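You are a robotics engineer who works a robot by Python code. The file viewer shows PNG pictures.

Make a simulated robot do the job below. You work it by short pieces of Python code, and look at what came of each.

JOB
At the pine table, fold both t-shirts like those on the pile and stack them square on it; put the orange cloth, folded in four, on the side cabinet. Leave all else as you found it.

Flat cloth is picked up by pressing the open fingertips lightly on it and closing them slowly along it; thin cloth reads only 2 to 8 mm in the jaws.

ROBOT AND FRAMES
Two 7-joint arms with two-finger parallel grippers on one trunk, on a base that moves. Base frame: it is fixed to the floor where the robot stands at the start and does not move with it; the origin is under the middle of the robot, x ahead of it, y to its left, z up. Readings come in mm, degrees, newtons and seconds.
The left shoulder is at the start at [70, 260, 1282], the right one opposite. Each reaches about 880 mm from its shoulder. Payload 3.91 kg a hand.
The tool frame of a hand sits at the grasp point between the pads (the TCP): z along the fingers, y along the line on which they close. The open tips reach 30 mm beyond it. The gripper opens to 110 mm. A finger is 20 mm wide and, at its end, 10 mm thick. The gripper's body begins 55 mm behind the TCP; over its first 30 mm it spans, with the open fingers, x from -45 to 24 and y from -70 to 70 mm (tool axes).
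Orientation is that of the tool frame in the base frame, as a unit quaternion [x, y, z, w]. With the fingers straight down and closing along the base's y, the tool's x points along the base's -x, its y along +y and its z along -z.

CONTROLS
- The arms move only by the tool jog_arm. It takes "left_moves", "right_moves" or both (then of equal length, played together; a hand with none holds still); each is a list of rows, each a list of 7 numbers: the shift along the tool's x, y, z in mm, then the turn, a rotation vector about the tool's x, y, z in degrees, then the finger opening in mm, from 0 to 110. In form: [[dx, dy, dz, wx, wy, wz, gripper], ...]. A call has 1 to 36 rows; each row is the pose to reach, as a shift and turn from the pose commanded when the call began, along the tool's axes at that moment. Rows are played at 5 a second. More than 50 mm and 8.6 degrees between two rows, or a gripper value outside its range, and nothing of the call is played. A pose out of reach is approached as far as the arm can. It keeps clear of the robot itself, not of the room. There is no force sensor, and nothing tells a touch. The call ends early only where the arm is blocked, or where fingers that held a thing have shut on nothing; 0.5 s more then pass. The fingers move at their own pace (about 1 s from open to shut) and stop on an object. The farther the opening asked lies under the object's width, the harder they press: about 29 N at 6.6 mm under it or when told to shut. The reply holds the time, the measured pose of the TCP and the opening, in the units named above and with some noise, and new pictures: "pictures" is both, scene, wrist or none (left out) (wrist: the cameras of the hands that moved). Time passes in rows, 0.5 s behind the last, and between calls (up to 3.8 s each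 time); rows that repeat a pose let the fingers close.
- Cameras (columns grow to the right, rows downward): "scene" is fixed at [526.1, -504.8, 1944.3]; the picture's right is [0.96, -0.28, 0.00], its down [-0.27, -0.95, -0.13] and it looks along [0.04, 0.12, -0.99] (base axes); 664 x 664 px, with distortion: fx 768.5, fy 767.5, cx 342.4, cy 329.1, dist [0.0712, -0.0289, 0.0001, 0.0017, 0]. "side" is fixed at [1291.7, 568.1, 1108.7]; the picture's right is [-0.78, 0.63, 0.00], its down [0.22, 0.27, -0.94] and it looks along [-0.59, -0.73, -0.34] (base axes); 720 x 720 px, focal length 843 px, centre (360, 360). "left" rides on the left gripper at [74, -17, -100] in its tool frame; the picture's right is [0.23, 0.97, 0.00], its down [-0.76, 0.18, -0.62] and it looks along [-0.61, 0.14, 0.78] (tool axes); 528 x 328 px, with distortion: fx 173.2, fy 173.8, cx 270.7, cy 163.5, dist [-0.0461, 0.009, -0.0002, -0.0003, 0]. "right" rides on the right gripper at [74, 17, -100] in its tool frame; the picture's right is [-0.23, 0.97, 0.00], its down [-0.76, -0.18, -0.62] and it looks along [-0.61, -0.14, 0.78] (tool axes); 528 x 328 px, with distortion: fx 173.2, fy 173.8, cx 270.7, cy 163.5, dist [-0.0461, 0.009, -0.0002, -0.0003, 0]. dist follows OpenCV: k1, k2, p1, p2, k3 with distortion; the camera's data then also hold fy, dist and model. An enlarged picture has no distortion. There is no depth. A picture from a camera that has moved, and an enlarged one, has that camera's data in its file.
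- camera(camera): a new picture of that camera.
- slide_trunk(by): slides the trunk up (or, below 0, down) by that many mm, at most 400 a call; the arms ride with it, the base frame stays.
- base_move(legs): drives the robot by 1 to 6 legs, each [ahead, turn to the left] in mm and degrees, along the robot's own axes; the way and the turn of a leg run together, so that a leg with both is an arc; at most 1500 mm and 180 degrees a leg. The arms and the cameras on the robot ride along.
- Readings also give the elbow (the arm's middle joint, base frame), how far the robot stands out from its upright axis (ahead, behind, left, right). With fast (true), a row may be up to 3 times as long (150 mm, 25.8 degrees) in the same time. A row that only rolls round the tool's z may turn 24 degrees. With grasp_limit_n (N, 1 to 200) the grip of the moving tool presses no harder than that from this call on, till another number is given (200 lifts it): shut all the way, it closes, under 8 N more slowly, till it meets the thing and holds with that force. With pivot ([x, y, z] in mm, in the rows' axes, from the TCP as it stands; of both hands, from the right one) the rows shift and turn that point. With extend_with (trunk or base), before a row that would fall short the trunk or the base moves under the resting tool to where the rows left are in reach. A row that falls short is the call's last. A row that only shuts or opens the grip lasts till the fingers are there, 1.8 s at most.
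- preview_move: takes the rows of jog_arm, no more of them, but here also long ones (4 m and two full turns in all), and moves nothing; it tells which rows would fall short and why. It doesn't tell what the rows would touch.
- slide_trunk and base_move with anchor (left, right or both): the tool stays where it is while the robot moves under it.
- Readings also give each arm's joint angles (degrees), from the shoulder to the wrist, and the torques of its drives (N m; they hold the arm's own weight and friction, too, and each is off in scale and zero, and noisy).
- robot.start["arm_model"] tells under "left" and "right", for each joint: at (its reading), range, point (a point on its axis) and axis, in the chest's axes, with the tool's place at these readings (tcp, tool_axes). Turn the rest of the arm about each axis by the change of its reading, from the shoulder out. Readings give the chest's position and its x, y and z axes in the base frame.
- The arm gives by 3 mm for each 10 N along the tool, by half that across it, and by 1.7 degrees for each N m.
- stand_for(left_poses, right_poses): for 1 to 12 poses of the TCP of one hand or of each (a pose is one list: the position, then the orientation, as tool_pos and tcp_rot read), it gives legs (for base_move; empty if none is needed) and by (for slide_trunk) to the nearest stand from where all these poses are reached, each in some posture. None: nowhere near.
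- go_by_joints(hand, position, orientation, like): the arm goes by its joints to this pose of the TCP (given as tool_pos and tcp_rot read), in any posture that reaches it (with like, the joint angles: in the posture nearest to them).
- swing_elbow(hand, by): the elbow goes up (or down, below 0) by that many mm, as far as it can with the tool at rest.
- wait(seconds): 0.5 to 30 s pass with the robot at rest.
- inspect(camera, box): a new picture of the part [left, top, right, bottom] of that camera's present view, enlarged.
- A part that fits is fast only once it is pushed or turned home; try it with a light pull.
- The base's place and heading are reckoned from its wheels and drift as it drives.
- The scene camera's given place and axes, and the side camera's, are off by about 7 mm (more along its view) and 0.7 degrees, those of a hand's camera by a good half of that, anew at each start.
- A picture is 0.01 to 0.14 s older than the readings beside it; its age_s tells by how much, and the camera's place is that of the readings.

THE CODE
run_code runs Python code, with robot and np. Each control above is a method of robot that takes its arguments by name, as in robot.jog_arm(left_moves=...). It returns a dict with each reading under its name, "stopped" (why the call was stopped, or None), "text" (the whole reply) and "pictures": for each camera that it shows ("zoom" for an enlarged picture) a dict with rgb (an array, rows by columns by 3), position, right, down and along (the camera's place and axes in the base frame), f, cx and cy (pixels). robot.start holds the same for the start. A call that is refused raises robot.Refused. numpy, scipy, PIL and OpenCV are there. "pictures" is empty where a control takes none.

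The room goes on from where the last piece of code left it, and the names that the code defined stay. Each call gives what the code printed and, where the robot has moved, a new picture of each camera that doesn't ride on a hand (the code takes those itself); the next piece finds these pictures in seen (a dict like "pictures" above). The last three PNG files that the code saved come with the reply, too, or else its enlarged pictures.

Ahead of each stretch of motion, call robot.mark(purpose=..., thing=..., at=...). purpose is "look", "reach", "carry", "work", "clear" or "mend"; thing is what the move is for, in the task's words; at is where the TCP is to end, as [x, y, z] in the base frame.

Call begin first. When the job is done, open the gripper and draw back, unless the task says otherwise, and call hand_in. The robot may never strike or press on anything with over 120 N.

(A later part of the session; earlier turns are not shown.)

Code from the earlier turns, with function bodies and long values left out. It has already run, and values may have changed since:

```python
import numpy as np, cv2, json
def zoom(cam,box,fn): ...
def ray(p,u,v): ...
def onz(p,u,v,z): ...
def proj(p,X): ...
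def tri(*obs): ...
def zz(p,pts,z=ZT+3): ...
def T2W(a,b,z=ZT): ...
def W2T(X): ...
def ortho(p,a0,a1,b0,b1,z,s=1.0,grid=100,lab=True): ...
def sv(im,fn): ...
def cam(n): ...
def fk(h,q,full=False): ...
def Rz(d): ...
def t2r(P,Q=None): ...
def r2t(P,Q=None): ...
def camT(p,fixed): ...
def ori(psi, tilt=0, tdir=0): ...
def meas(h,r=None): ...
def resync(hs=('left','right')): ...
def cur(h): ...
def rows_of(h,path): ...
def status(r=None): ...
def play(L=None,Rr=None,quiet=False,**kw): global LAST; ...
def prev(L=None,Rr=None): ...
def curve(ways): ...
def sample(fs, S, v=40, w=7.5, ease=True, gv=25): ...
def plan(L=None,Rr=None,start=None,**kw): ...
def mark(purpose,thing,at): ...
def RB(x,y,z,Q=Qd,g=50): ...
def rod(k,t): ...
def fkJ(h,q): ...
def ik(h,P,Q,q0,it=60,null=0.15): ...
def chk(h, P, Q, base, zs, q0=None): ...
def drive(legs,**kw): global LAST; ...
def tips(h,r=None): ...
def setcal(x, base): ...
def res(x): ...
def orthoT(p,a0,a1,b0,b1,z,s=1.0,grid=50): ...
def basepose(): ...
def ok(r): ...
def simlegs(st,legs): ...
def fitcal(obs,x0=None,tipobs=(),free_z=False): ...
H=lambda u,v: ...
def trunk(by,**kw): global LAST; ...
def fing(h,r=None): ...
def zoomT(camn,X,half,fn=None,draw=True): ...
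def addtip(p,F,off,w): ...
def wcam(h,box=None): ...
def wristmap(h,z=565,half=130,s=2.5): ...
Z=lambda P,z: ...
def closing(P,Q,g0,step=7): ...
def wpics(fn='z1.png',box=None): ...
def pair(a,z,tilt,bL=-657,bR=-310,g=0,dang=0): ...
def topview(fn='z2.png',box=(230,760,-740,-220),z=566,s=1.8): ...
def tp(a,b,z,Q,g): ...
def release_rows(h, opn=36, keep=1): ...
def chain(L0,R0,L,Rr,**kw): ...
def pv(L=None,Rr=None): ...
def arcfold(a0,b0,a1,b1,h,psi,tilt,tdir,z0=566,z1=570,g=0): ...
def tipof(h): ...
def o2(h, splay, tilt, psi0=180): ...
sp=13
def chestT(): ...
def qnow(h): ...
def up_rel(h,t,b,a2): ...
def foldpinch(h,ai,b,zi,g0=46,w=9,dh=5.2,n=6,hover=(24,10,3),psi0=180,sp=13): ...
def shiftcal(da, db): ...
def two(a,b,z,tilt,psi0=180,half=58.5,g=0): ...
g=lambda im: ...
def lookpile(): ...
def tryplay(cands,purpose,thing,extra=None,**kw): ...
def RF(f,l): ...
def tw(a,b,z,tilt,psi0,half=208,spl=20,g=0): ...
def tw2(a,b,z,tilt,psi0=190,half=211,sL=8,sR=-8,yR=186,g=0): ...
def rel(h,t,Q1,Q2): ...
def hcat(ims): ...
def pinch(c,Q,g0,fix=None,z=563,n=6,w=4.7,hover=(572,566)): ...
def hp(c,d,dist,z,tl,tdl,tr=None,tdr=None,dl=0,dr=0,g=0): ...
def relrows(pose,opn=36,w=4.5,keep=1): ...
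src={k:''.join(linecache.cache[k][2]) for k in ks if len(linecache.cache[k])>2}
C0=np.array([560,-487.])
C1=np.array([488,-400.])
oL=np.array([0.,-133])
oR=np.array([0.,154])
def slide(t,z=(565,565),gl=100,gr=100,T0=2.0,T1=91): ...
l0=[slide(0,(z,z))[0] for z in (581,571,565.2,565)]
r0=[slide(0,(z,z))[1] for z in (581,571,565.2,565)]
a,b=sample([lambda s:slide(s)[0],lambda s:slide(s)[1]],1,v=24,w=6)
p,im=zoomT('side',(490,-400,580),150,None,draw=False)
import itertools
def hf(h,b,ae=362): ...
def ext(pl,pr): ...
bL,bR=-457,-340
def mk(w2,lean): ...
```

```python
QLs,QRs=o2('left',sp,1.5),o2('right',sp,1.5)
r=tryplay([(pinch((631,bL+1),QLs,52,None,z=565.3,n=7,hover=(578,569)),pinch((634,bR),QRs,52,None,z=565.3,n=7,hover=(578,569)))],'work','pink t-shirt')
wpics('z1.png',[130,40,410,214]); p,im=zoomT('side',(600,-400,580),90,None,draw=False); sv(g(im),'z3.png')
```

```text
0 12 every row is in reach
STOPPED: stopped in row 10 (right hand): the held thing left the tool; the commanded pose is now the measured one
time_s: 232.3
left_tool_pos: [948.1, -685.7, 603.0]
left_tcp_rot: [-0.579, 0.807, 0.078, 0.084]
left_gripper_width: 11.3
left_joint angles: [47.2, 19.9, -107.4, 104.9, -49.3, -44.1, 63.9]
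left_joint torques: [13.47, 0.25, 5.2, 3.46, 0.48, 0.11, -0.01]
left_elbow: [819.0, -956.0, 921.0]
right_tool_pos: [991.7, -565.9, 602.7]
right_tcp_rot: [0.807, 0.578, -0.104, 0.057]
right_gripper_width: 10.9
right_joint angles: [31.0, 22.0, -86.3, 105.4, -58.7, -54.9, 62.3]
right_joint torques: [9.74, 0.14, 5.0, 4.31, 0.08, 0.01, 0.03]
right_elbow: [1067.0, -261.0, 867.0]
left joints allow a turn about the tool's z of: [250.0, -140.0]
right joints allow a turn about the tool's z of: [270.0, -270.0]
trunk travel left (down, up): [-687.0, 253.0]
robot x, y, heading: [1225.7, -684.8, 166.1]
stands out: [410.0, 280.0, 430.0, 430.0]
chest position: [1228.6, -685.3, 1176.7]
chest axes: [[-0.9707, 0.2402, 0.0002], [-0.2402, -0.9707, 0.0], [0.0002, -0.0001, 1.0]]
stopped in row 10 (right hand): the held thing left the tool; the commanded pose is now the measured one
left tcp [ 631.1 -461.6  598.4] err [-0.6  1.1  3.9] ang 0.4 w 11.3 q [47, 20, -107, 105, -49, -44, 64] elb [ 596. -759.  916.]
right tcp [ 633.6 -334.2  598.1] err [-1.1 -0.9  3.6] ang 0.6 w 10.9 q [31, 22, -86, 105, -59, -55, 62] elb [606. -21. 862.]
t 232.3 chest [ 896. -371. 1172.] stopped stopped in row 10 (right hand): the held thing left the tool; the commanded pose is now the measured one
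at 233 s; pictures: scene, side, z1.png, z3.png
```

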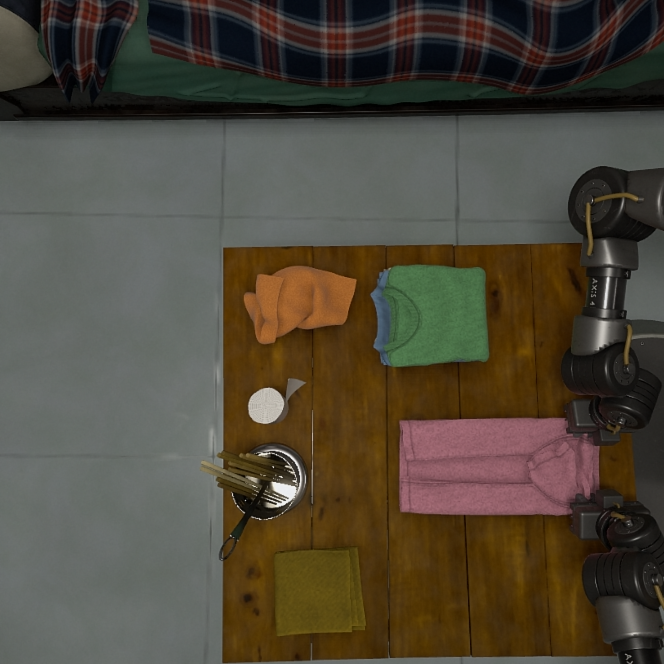

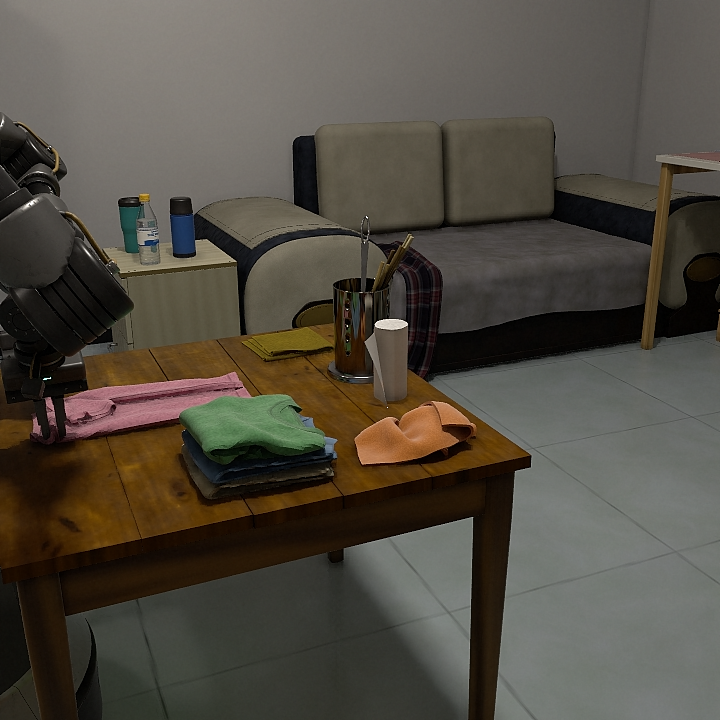

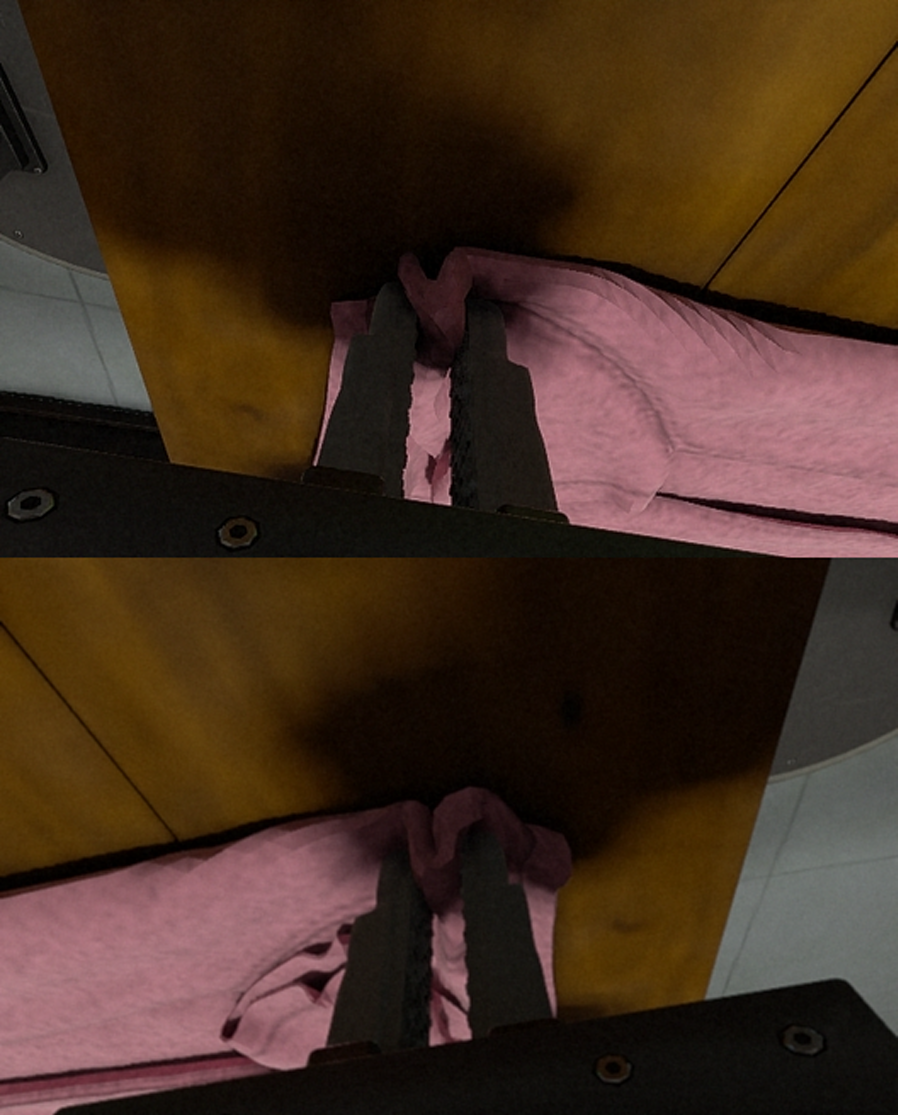

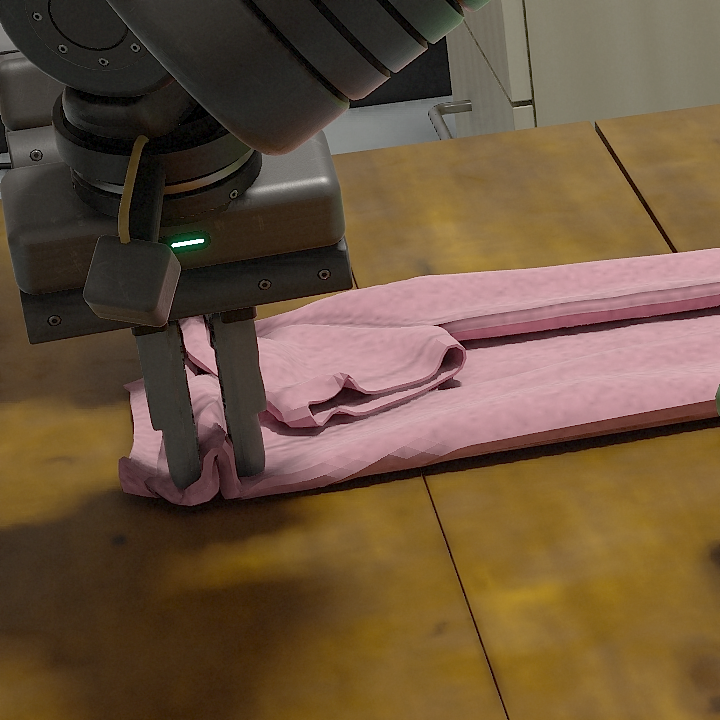

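```python
l0=[tp(631,bL+1,567,QLs,0)]*3; r0=[tp(634,bR,567,QRs,0)]*3
mark('work','pink t-shirt',r0[-1][0]); r=play(l0,r0)
def hf(h,b,ae): return [tp(615,b,612,o2(h,sp,0),0),tp(535,b,655,o2(h,sp,-3),0),tp(435,b-.5,628,o2(h,sp,-8),0),tp(ae,b-1,588,o2(h,sp,-10),0)]
if not r['stopped'] and min(r['left_gripper_width'],r['right_gripper_width'])>3:
    r=tryplay([plan(hf('left',bL,380),hf('right',bR+1,378),v=30)],'work','pink t-shirt')
wpics('z1.png'); topview(); p,im=zoomT('side',(420,-400,590),110,None,draw=False); sv(g(im),'z3.png')
```

```text
left tcp [ 630.5 -462.   597.9] err [-1.2  0.7  1.7] ang 0.5 w 7.0 q [47, 20, -108, 105, -49, -44, 63] elb [ 597. -760.  917.]
right tcp [ 634.5 -333.6  597.5] err [-0.3 -0.3  1.3] ang 0.3 w 6.6 q [31, 22, -86, 105, -60, -55, 63] elb [607. -23. 862.]
t 233.4 chest [ 897. -370. 1172.] stopped None
0 12 every row is in reach
left tcp [ 374.7 -464.1  615.9] err [-0.2  0.6 -0.9] ang 0.3 w 6.2 q [63, -4, -107, 34, -60, 13, 37] elb [ 515. -610.  994.]
right tcp [ 373.1 -333.1  615.7] err [ 0.1  0.2 -1.1] ang 0.2 w 6.6 q [60, 7, -94, 49, -62, -1, 44] elb [ 477. -129.  979.]
t 236.3 chest [ 896. -370. 1172.] stopped None
at 236 s; pictures: scene, side, z1.png, z2.png, z3.png
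```

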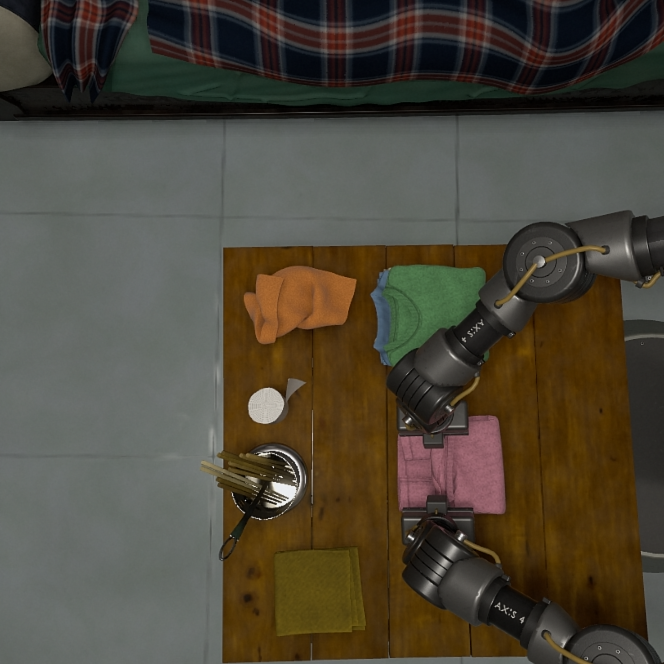

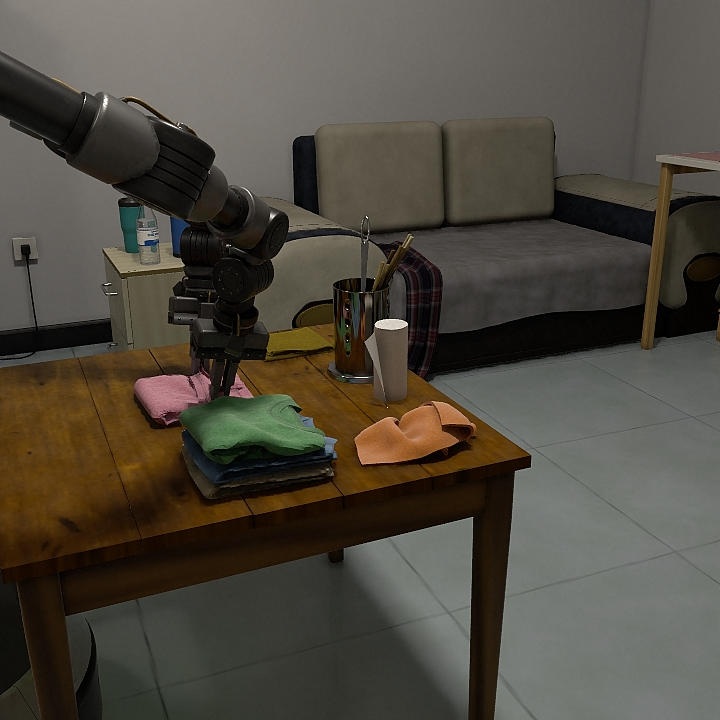

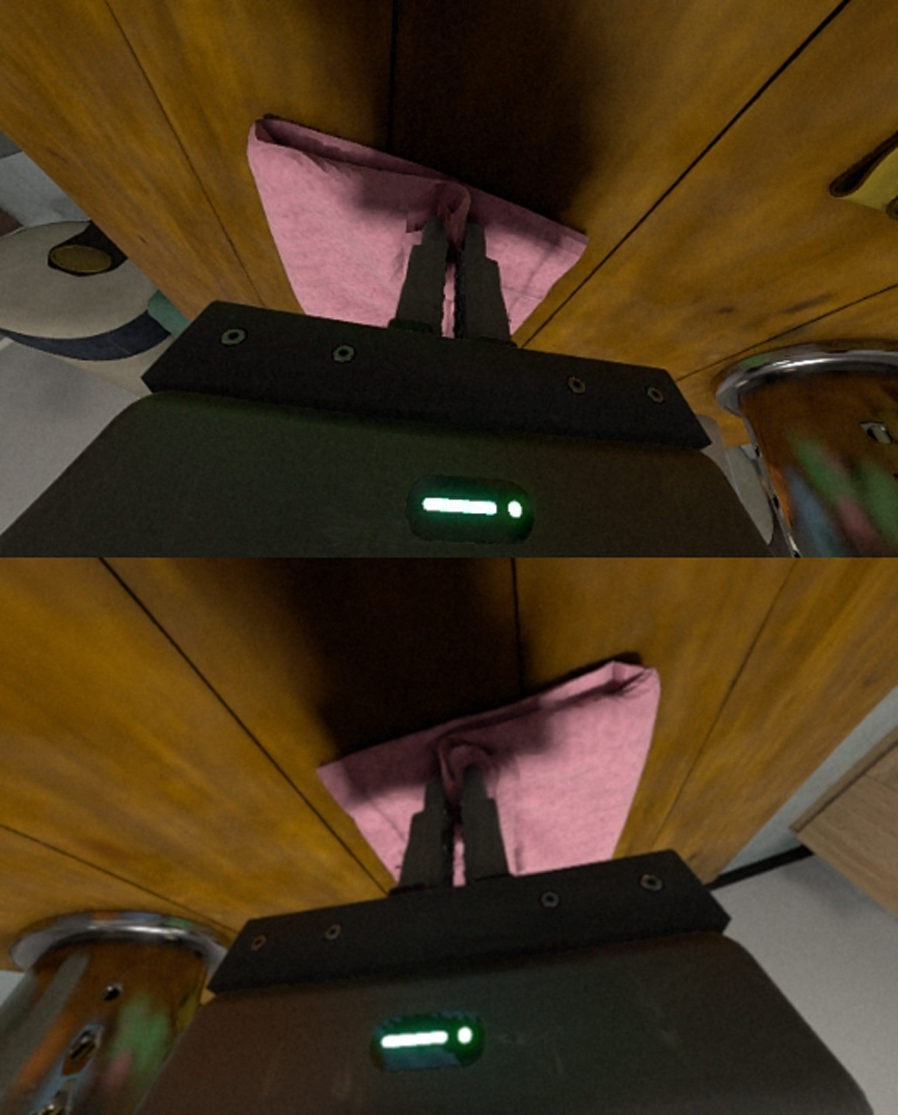

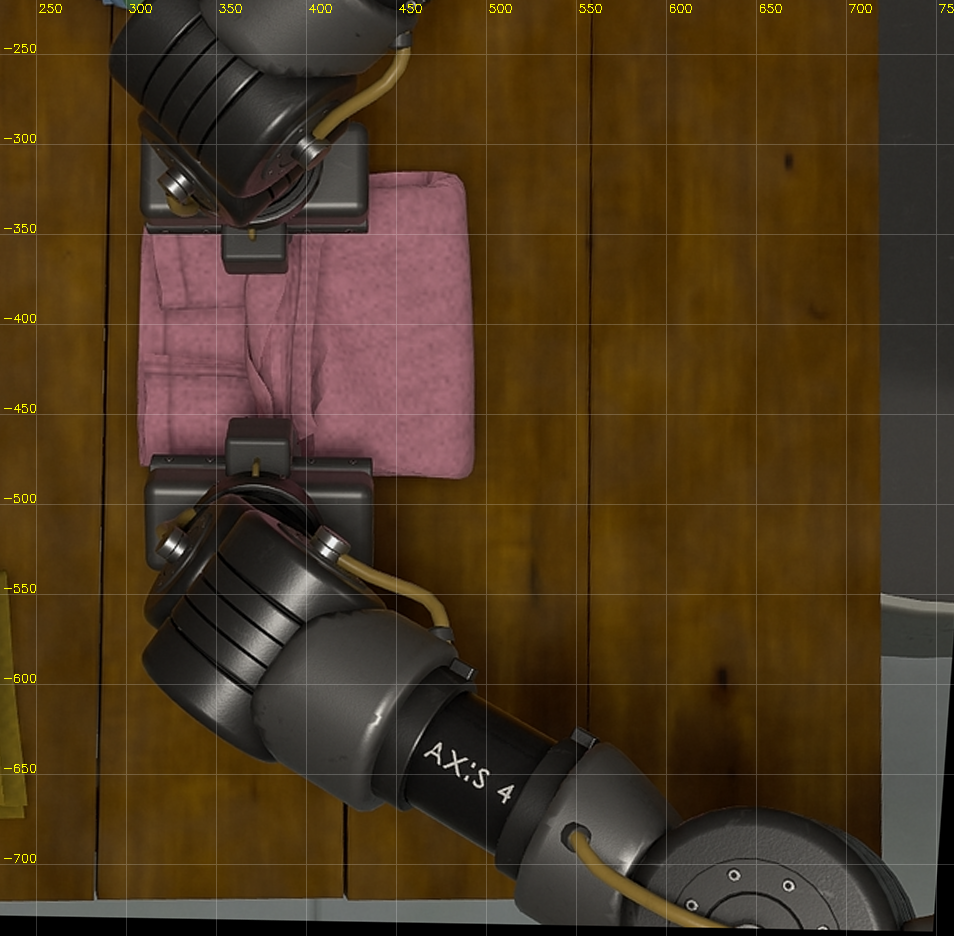

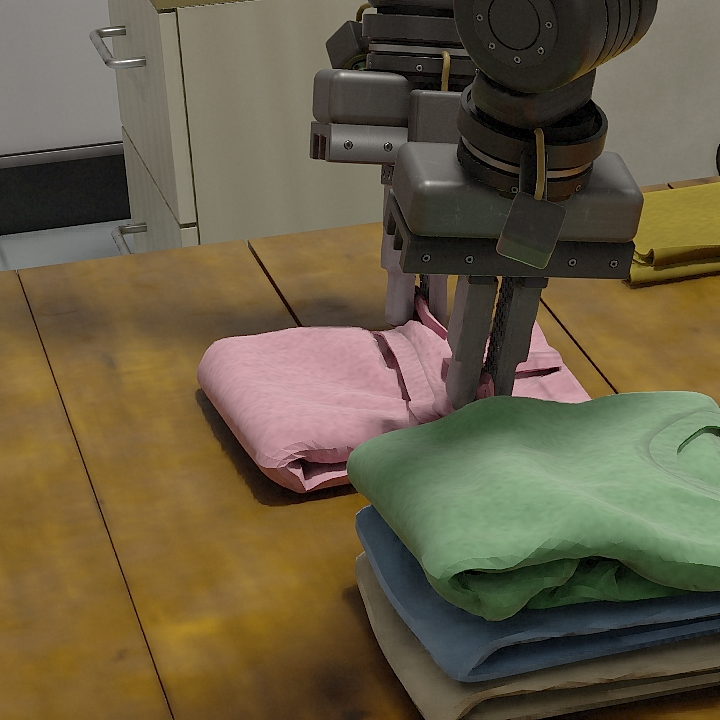

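```python
tl,tr_=tipof('left'),tipof('right')
bL,bR=-454,-339
def up_rel(h,t,b,a2):
    return [tp(t[0]-4,t[1],t[2]+5,o2(h,sp,-6),38),tp(t[0]-6,t[1],t[2]+45,o2(h,sp,0),48),tp(t[0]+55,b,t[2]+50,o2(h,sp,4),52),tp(a2,b,606,o2(h,sp,5),52)]
pl,pr=plan(up_rel('left',tl,bL,473),up_rel('right',tr_,bR,470),v=lambda s:18 if s<1.5 else 32,gv=16)
r=tryplay([(pl,pr)],'reach','pink t-shirt')
sv(np.hstack([wristmap('left',576),wristmap('right',576)]),'z1.png'); topview(); p,im=zoomT('side',(420,-400,590),110,None,draw=False); sv(g(im),'z3.png')
```

```text
0 9 every row is in reach
left tcp [ 475.1 -460.9  633.5] err [-0.5 -0.1 -1.6] ang 0.3 w 52.3 q [59, 16, -102, 89, -53, -28, 57] elb [ 542. -740.  974.]
right tcp [ 472.2 -332.   634.2] err [-0.3  0.3 -0.9] ang 0.3 w 52.3 q [53, 21, -93, 93, -57, -35, 63] elb [505. -39. 950.]
t 238.5 chest [ 896. -370. 1172.] stopped None
at 239 s; pictures: scene, side, z1.png, z2.png, z3.png
```

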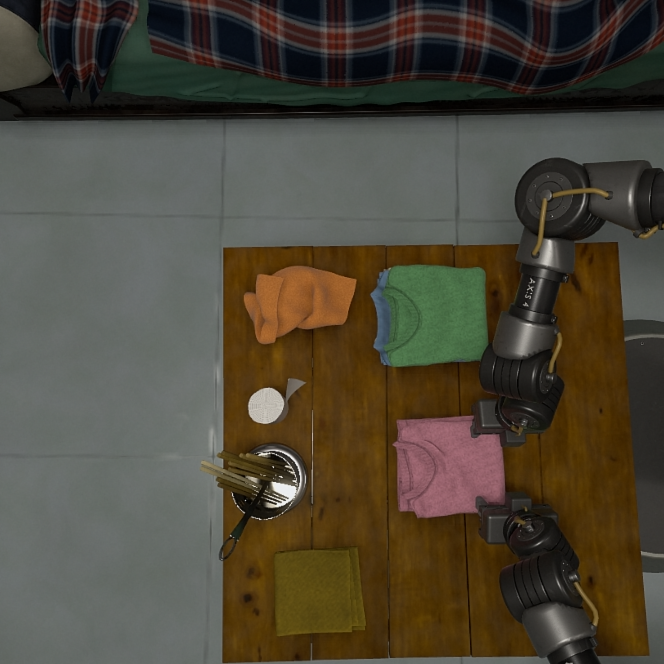

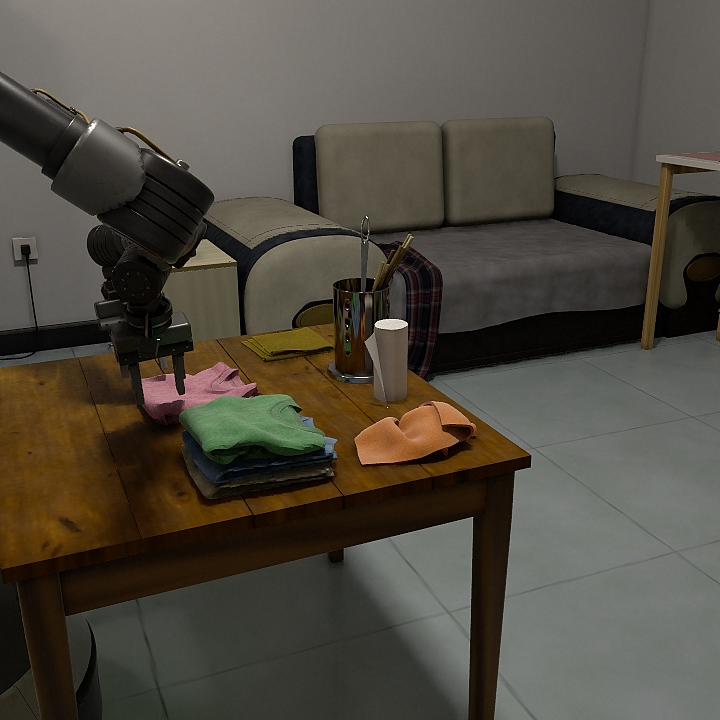

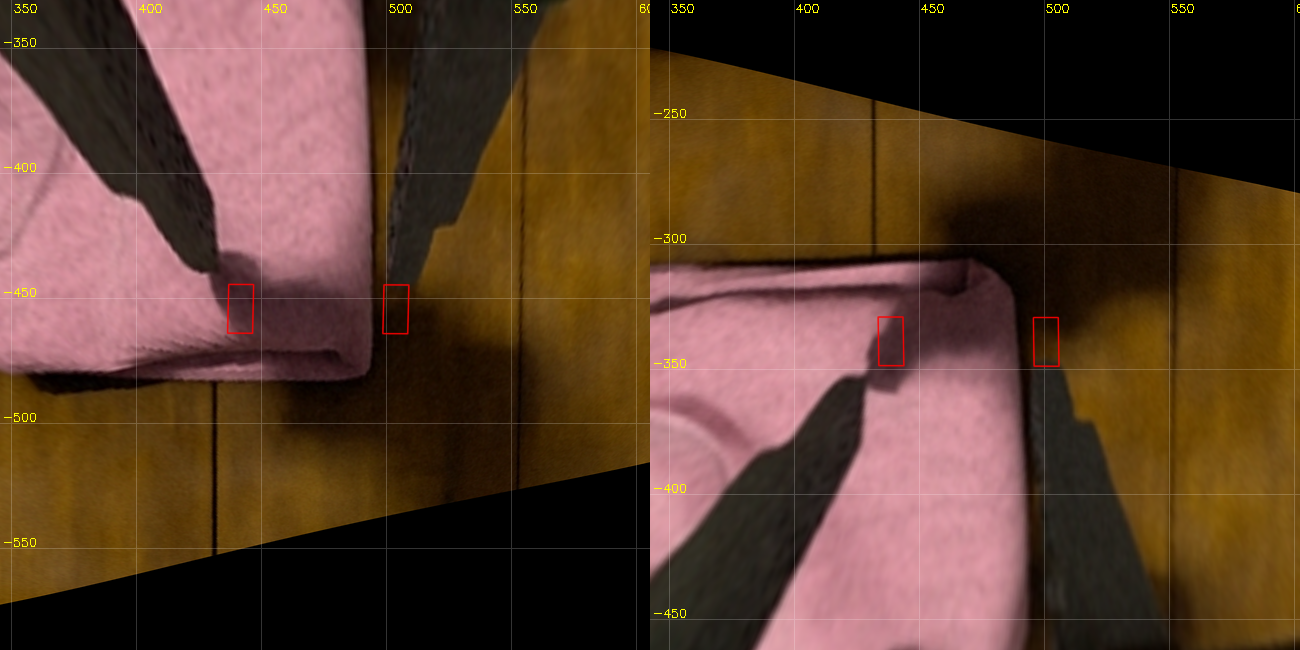

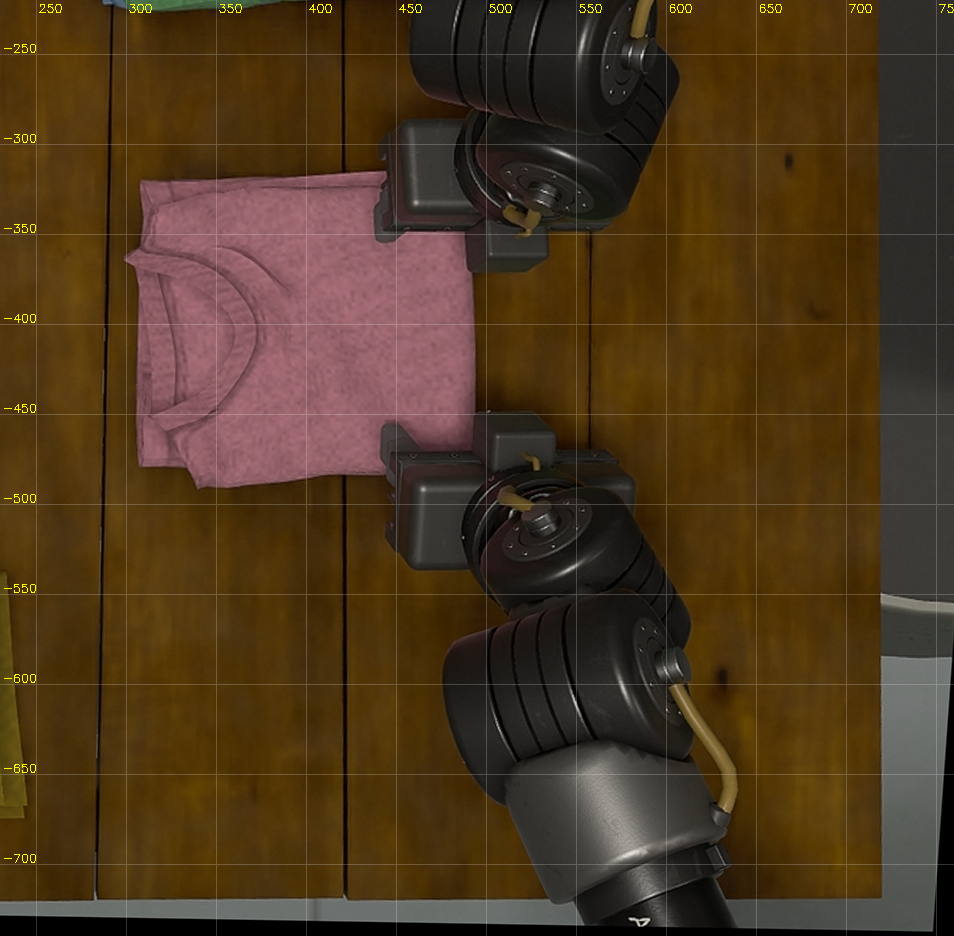

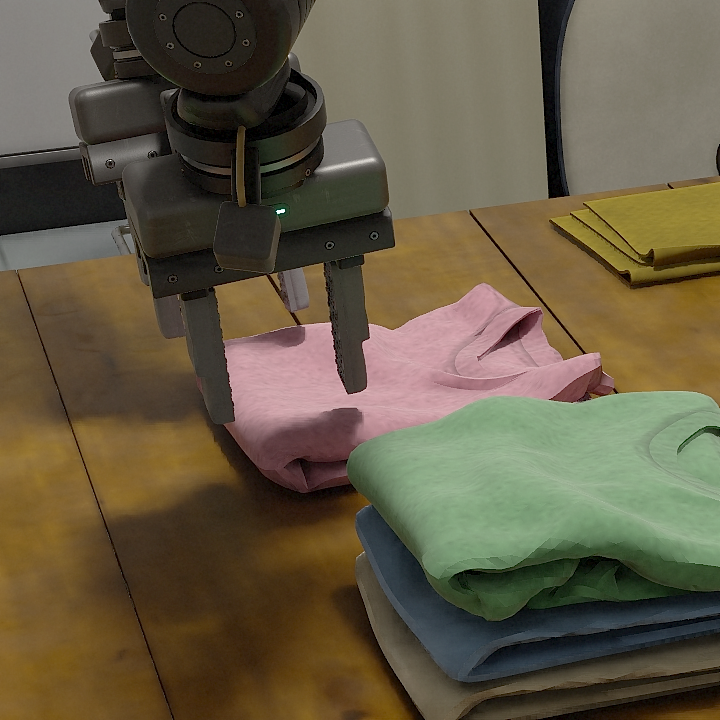

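```python
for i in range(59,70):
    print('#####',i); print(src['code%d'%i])
p,im=zoomT('side',(380,-400,590),80,None,draw=False); sv(g(im),'z3.png'); topview(box=(250,560,-520,-20),z=600,s=2);
```

```text
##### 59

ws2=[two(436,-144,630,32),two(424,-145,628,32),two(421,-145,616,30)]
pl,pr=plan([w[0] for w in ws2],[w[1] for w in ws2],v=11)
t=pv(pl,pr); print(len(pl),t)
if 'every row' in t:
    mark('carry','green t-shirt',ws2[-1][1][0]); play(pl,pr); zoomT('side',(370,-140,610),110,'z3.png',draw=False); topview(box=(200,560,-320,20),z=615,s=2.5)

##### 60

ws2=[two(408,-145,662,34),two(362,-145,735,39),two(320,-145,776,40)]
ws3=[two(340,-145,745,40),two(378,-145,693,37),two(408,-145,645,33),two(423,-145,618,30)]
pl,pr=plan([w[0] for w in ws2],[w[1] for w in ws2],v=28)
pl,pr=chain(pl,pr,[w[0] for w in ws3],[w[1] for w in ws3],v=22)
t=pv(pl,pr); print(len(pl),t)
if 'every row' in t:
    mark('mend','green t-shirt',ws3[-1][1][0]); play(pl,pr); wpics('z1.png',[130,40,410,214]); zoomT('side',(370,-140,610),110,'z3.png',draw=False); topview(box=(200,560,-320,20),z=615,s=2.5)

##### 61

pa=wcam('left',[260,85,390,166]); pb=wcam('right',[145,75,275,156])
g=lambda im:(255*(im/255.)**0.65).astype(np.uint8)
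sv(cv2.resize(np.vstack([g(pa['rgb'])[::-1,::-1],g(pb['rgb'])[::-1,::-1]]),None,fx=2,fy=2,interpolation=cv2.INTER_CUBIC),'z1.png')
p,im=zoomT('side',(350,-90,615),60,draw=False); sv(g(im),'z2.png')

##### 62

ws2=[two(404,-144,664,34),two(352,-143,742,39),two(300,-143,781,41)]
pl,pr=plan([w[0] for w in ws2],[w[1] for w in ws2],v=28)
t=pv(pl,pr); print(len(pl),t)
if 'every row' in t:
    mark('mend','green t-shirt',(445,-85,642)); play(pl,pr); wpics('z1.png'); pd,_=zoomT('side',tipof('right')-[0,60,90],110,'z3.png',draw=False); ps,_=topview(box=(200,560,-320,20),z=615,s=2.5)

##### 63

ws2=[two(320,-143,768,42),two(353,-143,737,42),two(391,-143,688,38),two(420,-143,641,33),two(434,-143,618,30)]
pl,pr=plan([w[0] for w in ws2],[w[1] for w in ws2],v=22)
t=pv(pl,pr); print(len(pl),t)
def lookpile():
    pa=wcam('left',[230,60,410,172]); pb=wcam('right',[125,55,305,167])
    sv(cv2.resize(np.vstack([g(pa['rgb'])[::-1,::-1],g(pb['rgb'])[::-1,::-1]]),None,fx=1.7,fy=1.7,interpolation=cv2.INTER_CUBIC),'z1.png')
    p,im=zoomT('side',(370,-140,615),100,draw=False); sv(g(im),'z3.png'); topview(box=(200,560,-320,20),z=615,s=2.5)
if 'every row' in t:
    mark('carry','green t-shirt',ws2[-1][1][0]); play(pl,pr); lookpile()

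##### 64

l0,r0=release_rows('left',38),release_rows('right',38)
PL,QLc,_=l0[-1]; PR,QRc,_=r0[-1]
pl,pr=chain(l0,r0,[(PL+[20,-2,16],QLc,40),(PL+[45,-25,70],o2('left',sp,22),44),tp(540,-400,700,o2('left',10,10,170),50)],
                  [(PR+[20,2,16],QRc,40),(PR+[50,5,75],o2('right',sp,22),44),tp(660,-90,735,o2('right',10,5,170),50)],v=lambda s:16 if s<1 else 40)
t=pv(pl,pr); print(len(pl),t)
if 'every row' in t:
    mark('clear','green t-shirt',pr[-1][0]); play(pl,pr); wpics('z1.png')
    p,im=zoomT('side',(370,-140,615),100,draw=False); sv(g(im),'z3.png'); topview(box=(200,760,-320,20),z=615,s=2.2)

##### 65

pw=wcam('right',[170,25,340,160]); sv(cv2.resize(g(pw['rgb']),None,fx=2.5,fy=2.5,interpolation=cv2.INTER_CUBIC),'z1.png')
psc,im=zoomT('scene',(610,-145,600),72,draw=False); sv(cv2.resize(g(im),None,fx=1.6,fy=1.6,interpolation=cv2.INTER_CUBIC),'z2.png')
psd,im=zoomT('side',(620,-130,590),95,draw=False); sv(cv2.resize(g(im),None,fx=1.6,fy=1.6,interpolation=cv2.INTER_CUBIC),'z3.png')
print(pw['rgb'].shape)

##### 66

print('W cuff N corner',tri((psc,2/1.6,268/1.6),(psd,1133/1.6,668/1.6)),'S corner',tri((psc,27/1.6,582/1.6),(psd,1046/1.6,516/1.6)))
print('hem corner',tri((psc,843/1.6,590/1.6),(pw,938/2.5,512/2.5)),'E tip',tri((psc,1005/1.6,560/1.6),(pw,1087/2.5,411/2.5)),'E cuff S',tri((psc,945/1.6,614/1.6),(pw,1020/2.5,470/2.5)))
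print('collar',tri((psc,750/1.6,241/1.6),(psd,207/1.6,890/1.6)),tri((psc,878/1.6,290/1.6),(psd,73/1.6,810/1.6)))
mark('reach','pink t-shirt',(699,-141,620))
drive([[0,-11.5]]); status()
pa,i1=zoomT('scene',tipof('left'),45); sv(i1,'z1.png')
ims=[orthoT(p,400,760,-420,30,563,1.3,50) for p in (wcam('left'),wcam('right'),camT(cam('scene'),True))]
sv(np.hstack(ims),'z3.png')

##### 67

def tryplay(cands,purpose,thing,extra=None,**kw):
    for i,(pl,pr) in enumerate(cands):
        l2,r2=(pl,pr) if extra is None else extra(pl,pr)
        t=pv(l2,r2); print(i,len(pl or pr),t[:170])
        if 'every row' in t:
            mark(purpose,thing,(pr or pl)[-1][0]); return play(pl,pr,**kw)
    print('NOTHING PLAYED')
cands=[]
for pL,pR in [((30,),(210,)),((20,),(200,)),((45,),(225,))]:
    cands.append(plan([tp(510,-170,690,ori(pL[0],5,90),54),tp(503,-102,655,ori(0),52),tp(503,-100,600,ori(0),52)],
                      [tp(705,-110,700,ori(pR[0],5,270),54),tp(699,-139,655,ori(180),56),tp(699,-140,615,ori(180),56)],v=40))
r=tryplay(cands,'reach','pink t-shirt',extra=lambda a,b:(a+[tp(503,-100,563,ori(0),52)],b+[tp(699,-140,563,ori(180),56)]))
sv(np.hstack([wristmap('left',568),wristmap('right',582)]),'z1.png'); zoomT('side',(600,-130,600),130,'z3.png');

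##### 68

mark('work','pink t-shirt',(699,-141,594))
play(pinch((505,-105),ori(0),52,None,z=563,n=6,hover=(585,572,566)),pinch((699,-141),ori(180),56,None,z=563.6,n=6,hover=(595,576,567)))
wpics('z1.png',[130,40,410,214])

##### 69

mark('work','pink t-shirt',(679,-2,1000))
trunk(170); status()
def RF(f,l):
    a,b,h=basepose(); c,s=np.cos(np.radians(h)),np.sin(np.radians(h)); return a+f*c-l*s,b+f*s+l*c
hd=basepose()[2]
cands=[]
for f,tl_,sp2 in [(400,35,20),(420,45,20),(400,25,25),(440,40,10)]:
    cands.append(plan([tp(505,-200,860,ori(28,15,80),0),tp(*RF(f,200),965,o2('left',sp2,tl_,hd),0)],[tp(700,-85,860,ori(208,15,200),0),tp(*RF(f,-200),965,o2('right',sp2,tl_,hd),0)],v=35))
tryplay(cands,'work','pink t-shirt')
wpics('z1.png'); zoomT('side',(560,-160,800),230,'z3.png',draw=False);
at 239 s; pictures: z3.png, z2.png
```

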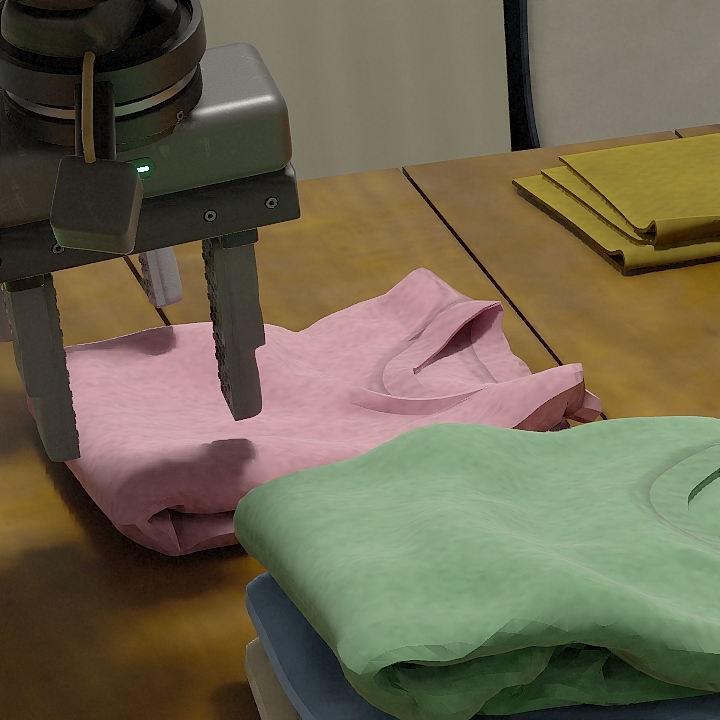

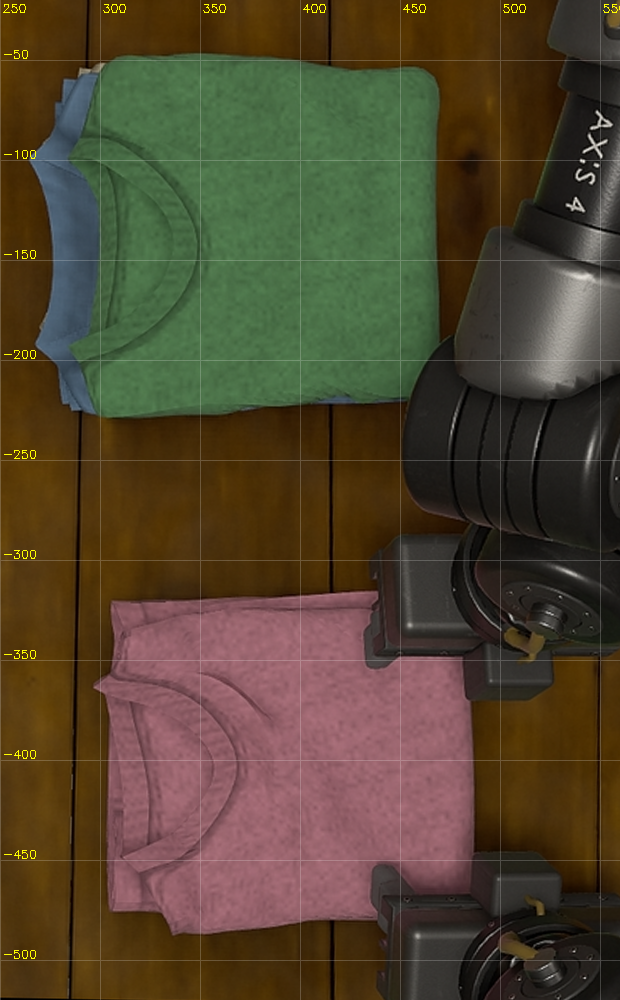

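```python
bL,bR=-454,-337
pl,pr=foldpinch('left',451,bL,569.3),foldpinch('right',447,bR,569.3)
r=tryplay([(pl,pr)],'reach','pink t-shirt')
wpics('z1.png',[130,40,410,214]); p,im=zoomT('side',(420,-400,590),100,None,draw=False); sv(g(im),'z3.png')
```

```text
0 13 every row is in reach
left tcp [ 462.4 -460.   598.8] err [-0.   0.7  2.3] ang 0.2 w 7.8 q [54, 17, -105, 86, -38, -36, 46] elb [ 561. -741.  950.]
right tcp [ 460.  -331.3  598.4] err [ 1.5 -1.   1.9] ang 0.2 w 7.8 q [50, 21, -98, 90, -40, -43, 51] elb [521. -36. 932.]
t 241.6 chest [ 898. -370. 1173.] stopped None
at 242 s; pictures: scene, side, z1.png, z3.png
```

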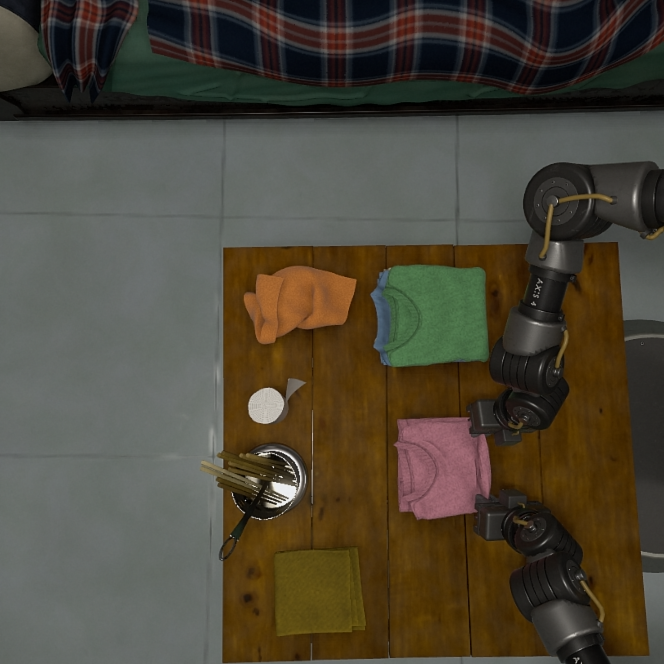

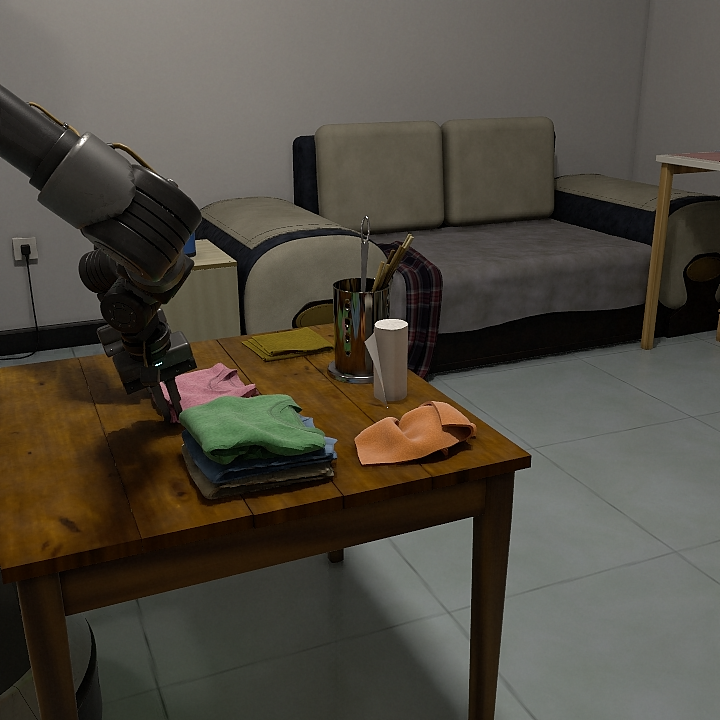

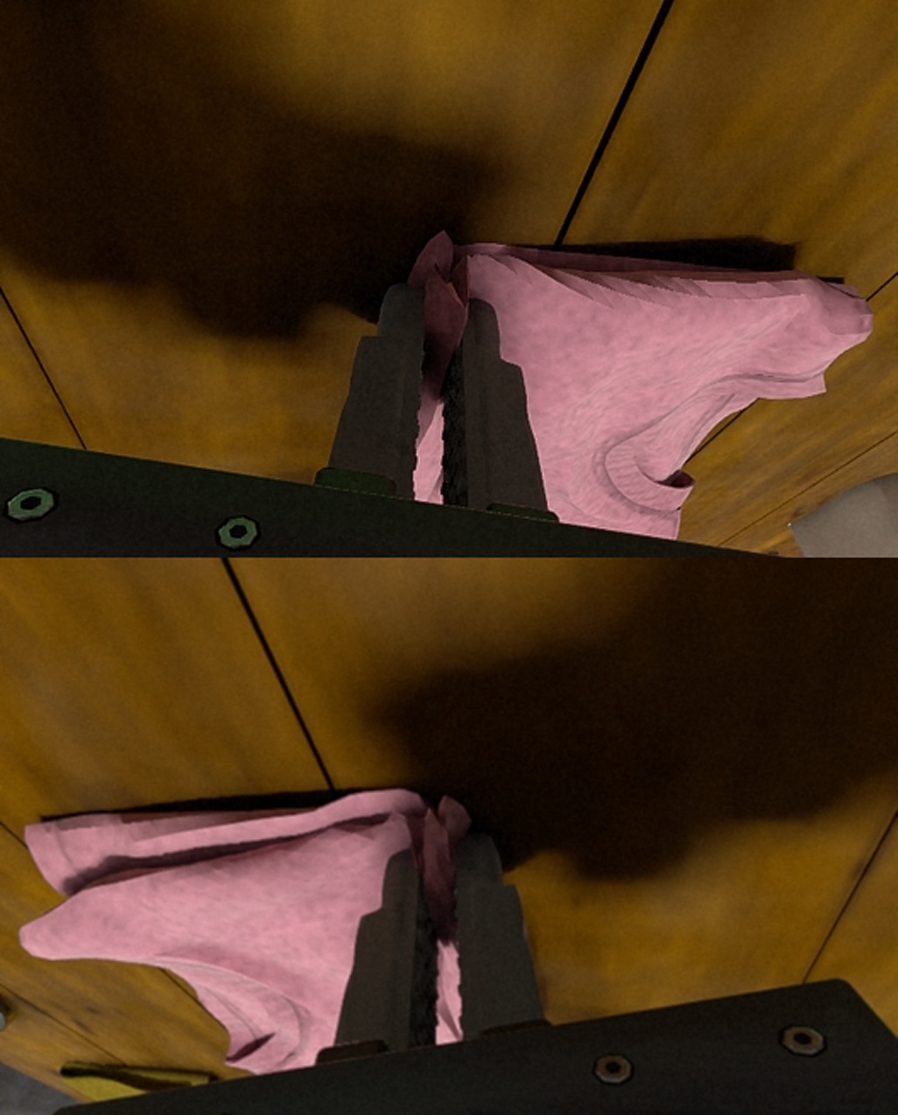

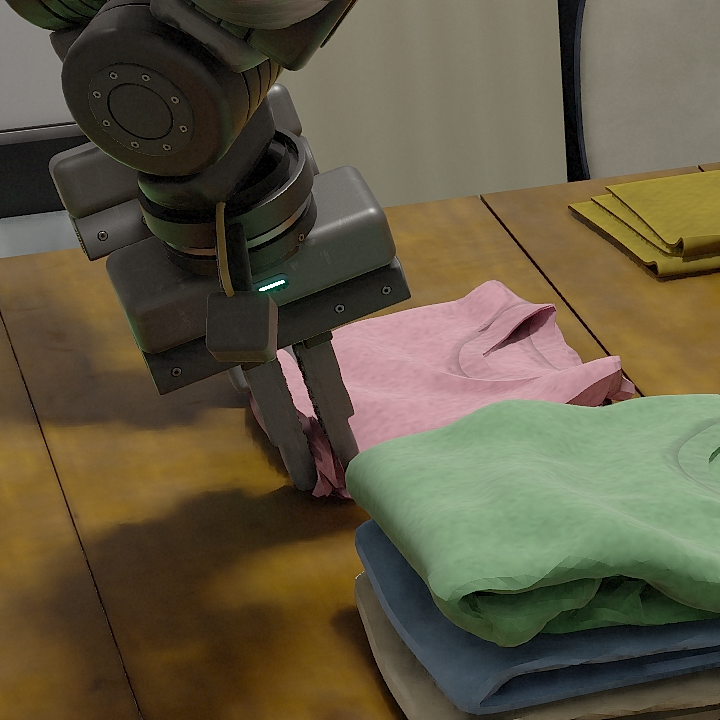

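```python
tl,tr_=tipof('left'),tipof('right'); print(tl,tr_)
cands=[plan([tp(tl[0]-12,tl[1],655,o2('left',sp,22),0),tp(tl[0]-45,tl[1]-2,822,o2('left',sp,t),0)],[tp(tr_[0]-10,tr_[1],655,o2('right',sp,22),0),tp(tr_[0]-41,tr_[1]-2,822,o2('right',sp,t),0)],v=30) for t in (32,38)]
for pl,pr in cands:
    t=pv(pl,pr); print(t)
    if 'every row' in t:
        mark('carry','pink t-shirt',(440,-85,680)); play(pl,pr); break
wpics('z1.png'); p,im=zoomT('side',tipof('right')-[0,60,70],110,None); sv(g(im),'z3.png')
```

```text
[ 455.36633077 -454.          568.21135147] [ 451.36633077 -337.          568.21135147]
every row is in reach
left tcp [ 425.2 -462.1  845.5] err [-0.7  0.7 -1.3] ang 0.5 w 7.4 q [83, 17, -100, 121, -72, -45, 90] elb [ 490. -747. 1113.]
right tcp [ 424.8 -331.9  845.5] err [-1.1  0.3 -1.3] ang 0.3 w 7.4 q [89, 13, -111, 126, -75, -46, 113] elb [ 425.  -92. 1151.]
t 244.0 chest [ 895. -370. 1166.] stopped None
at 244 s; pictures: scene, side, z1.png, z3.png
```

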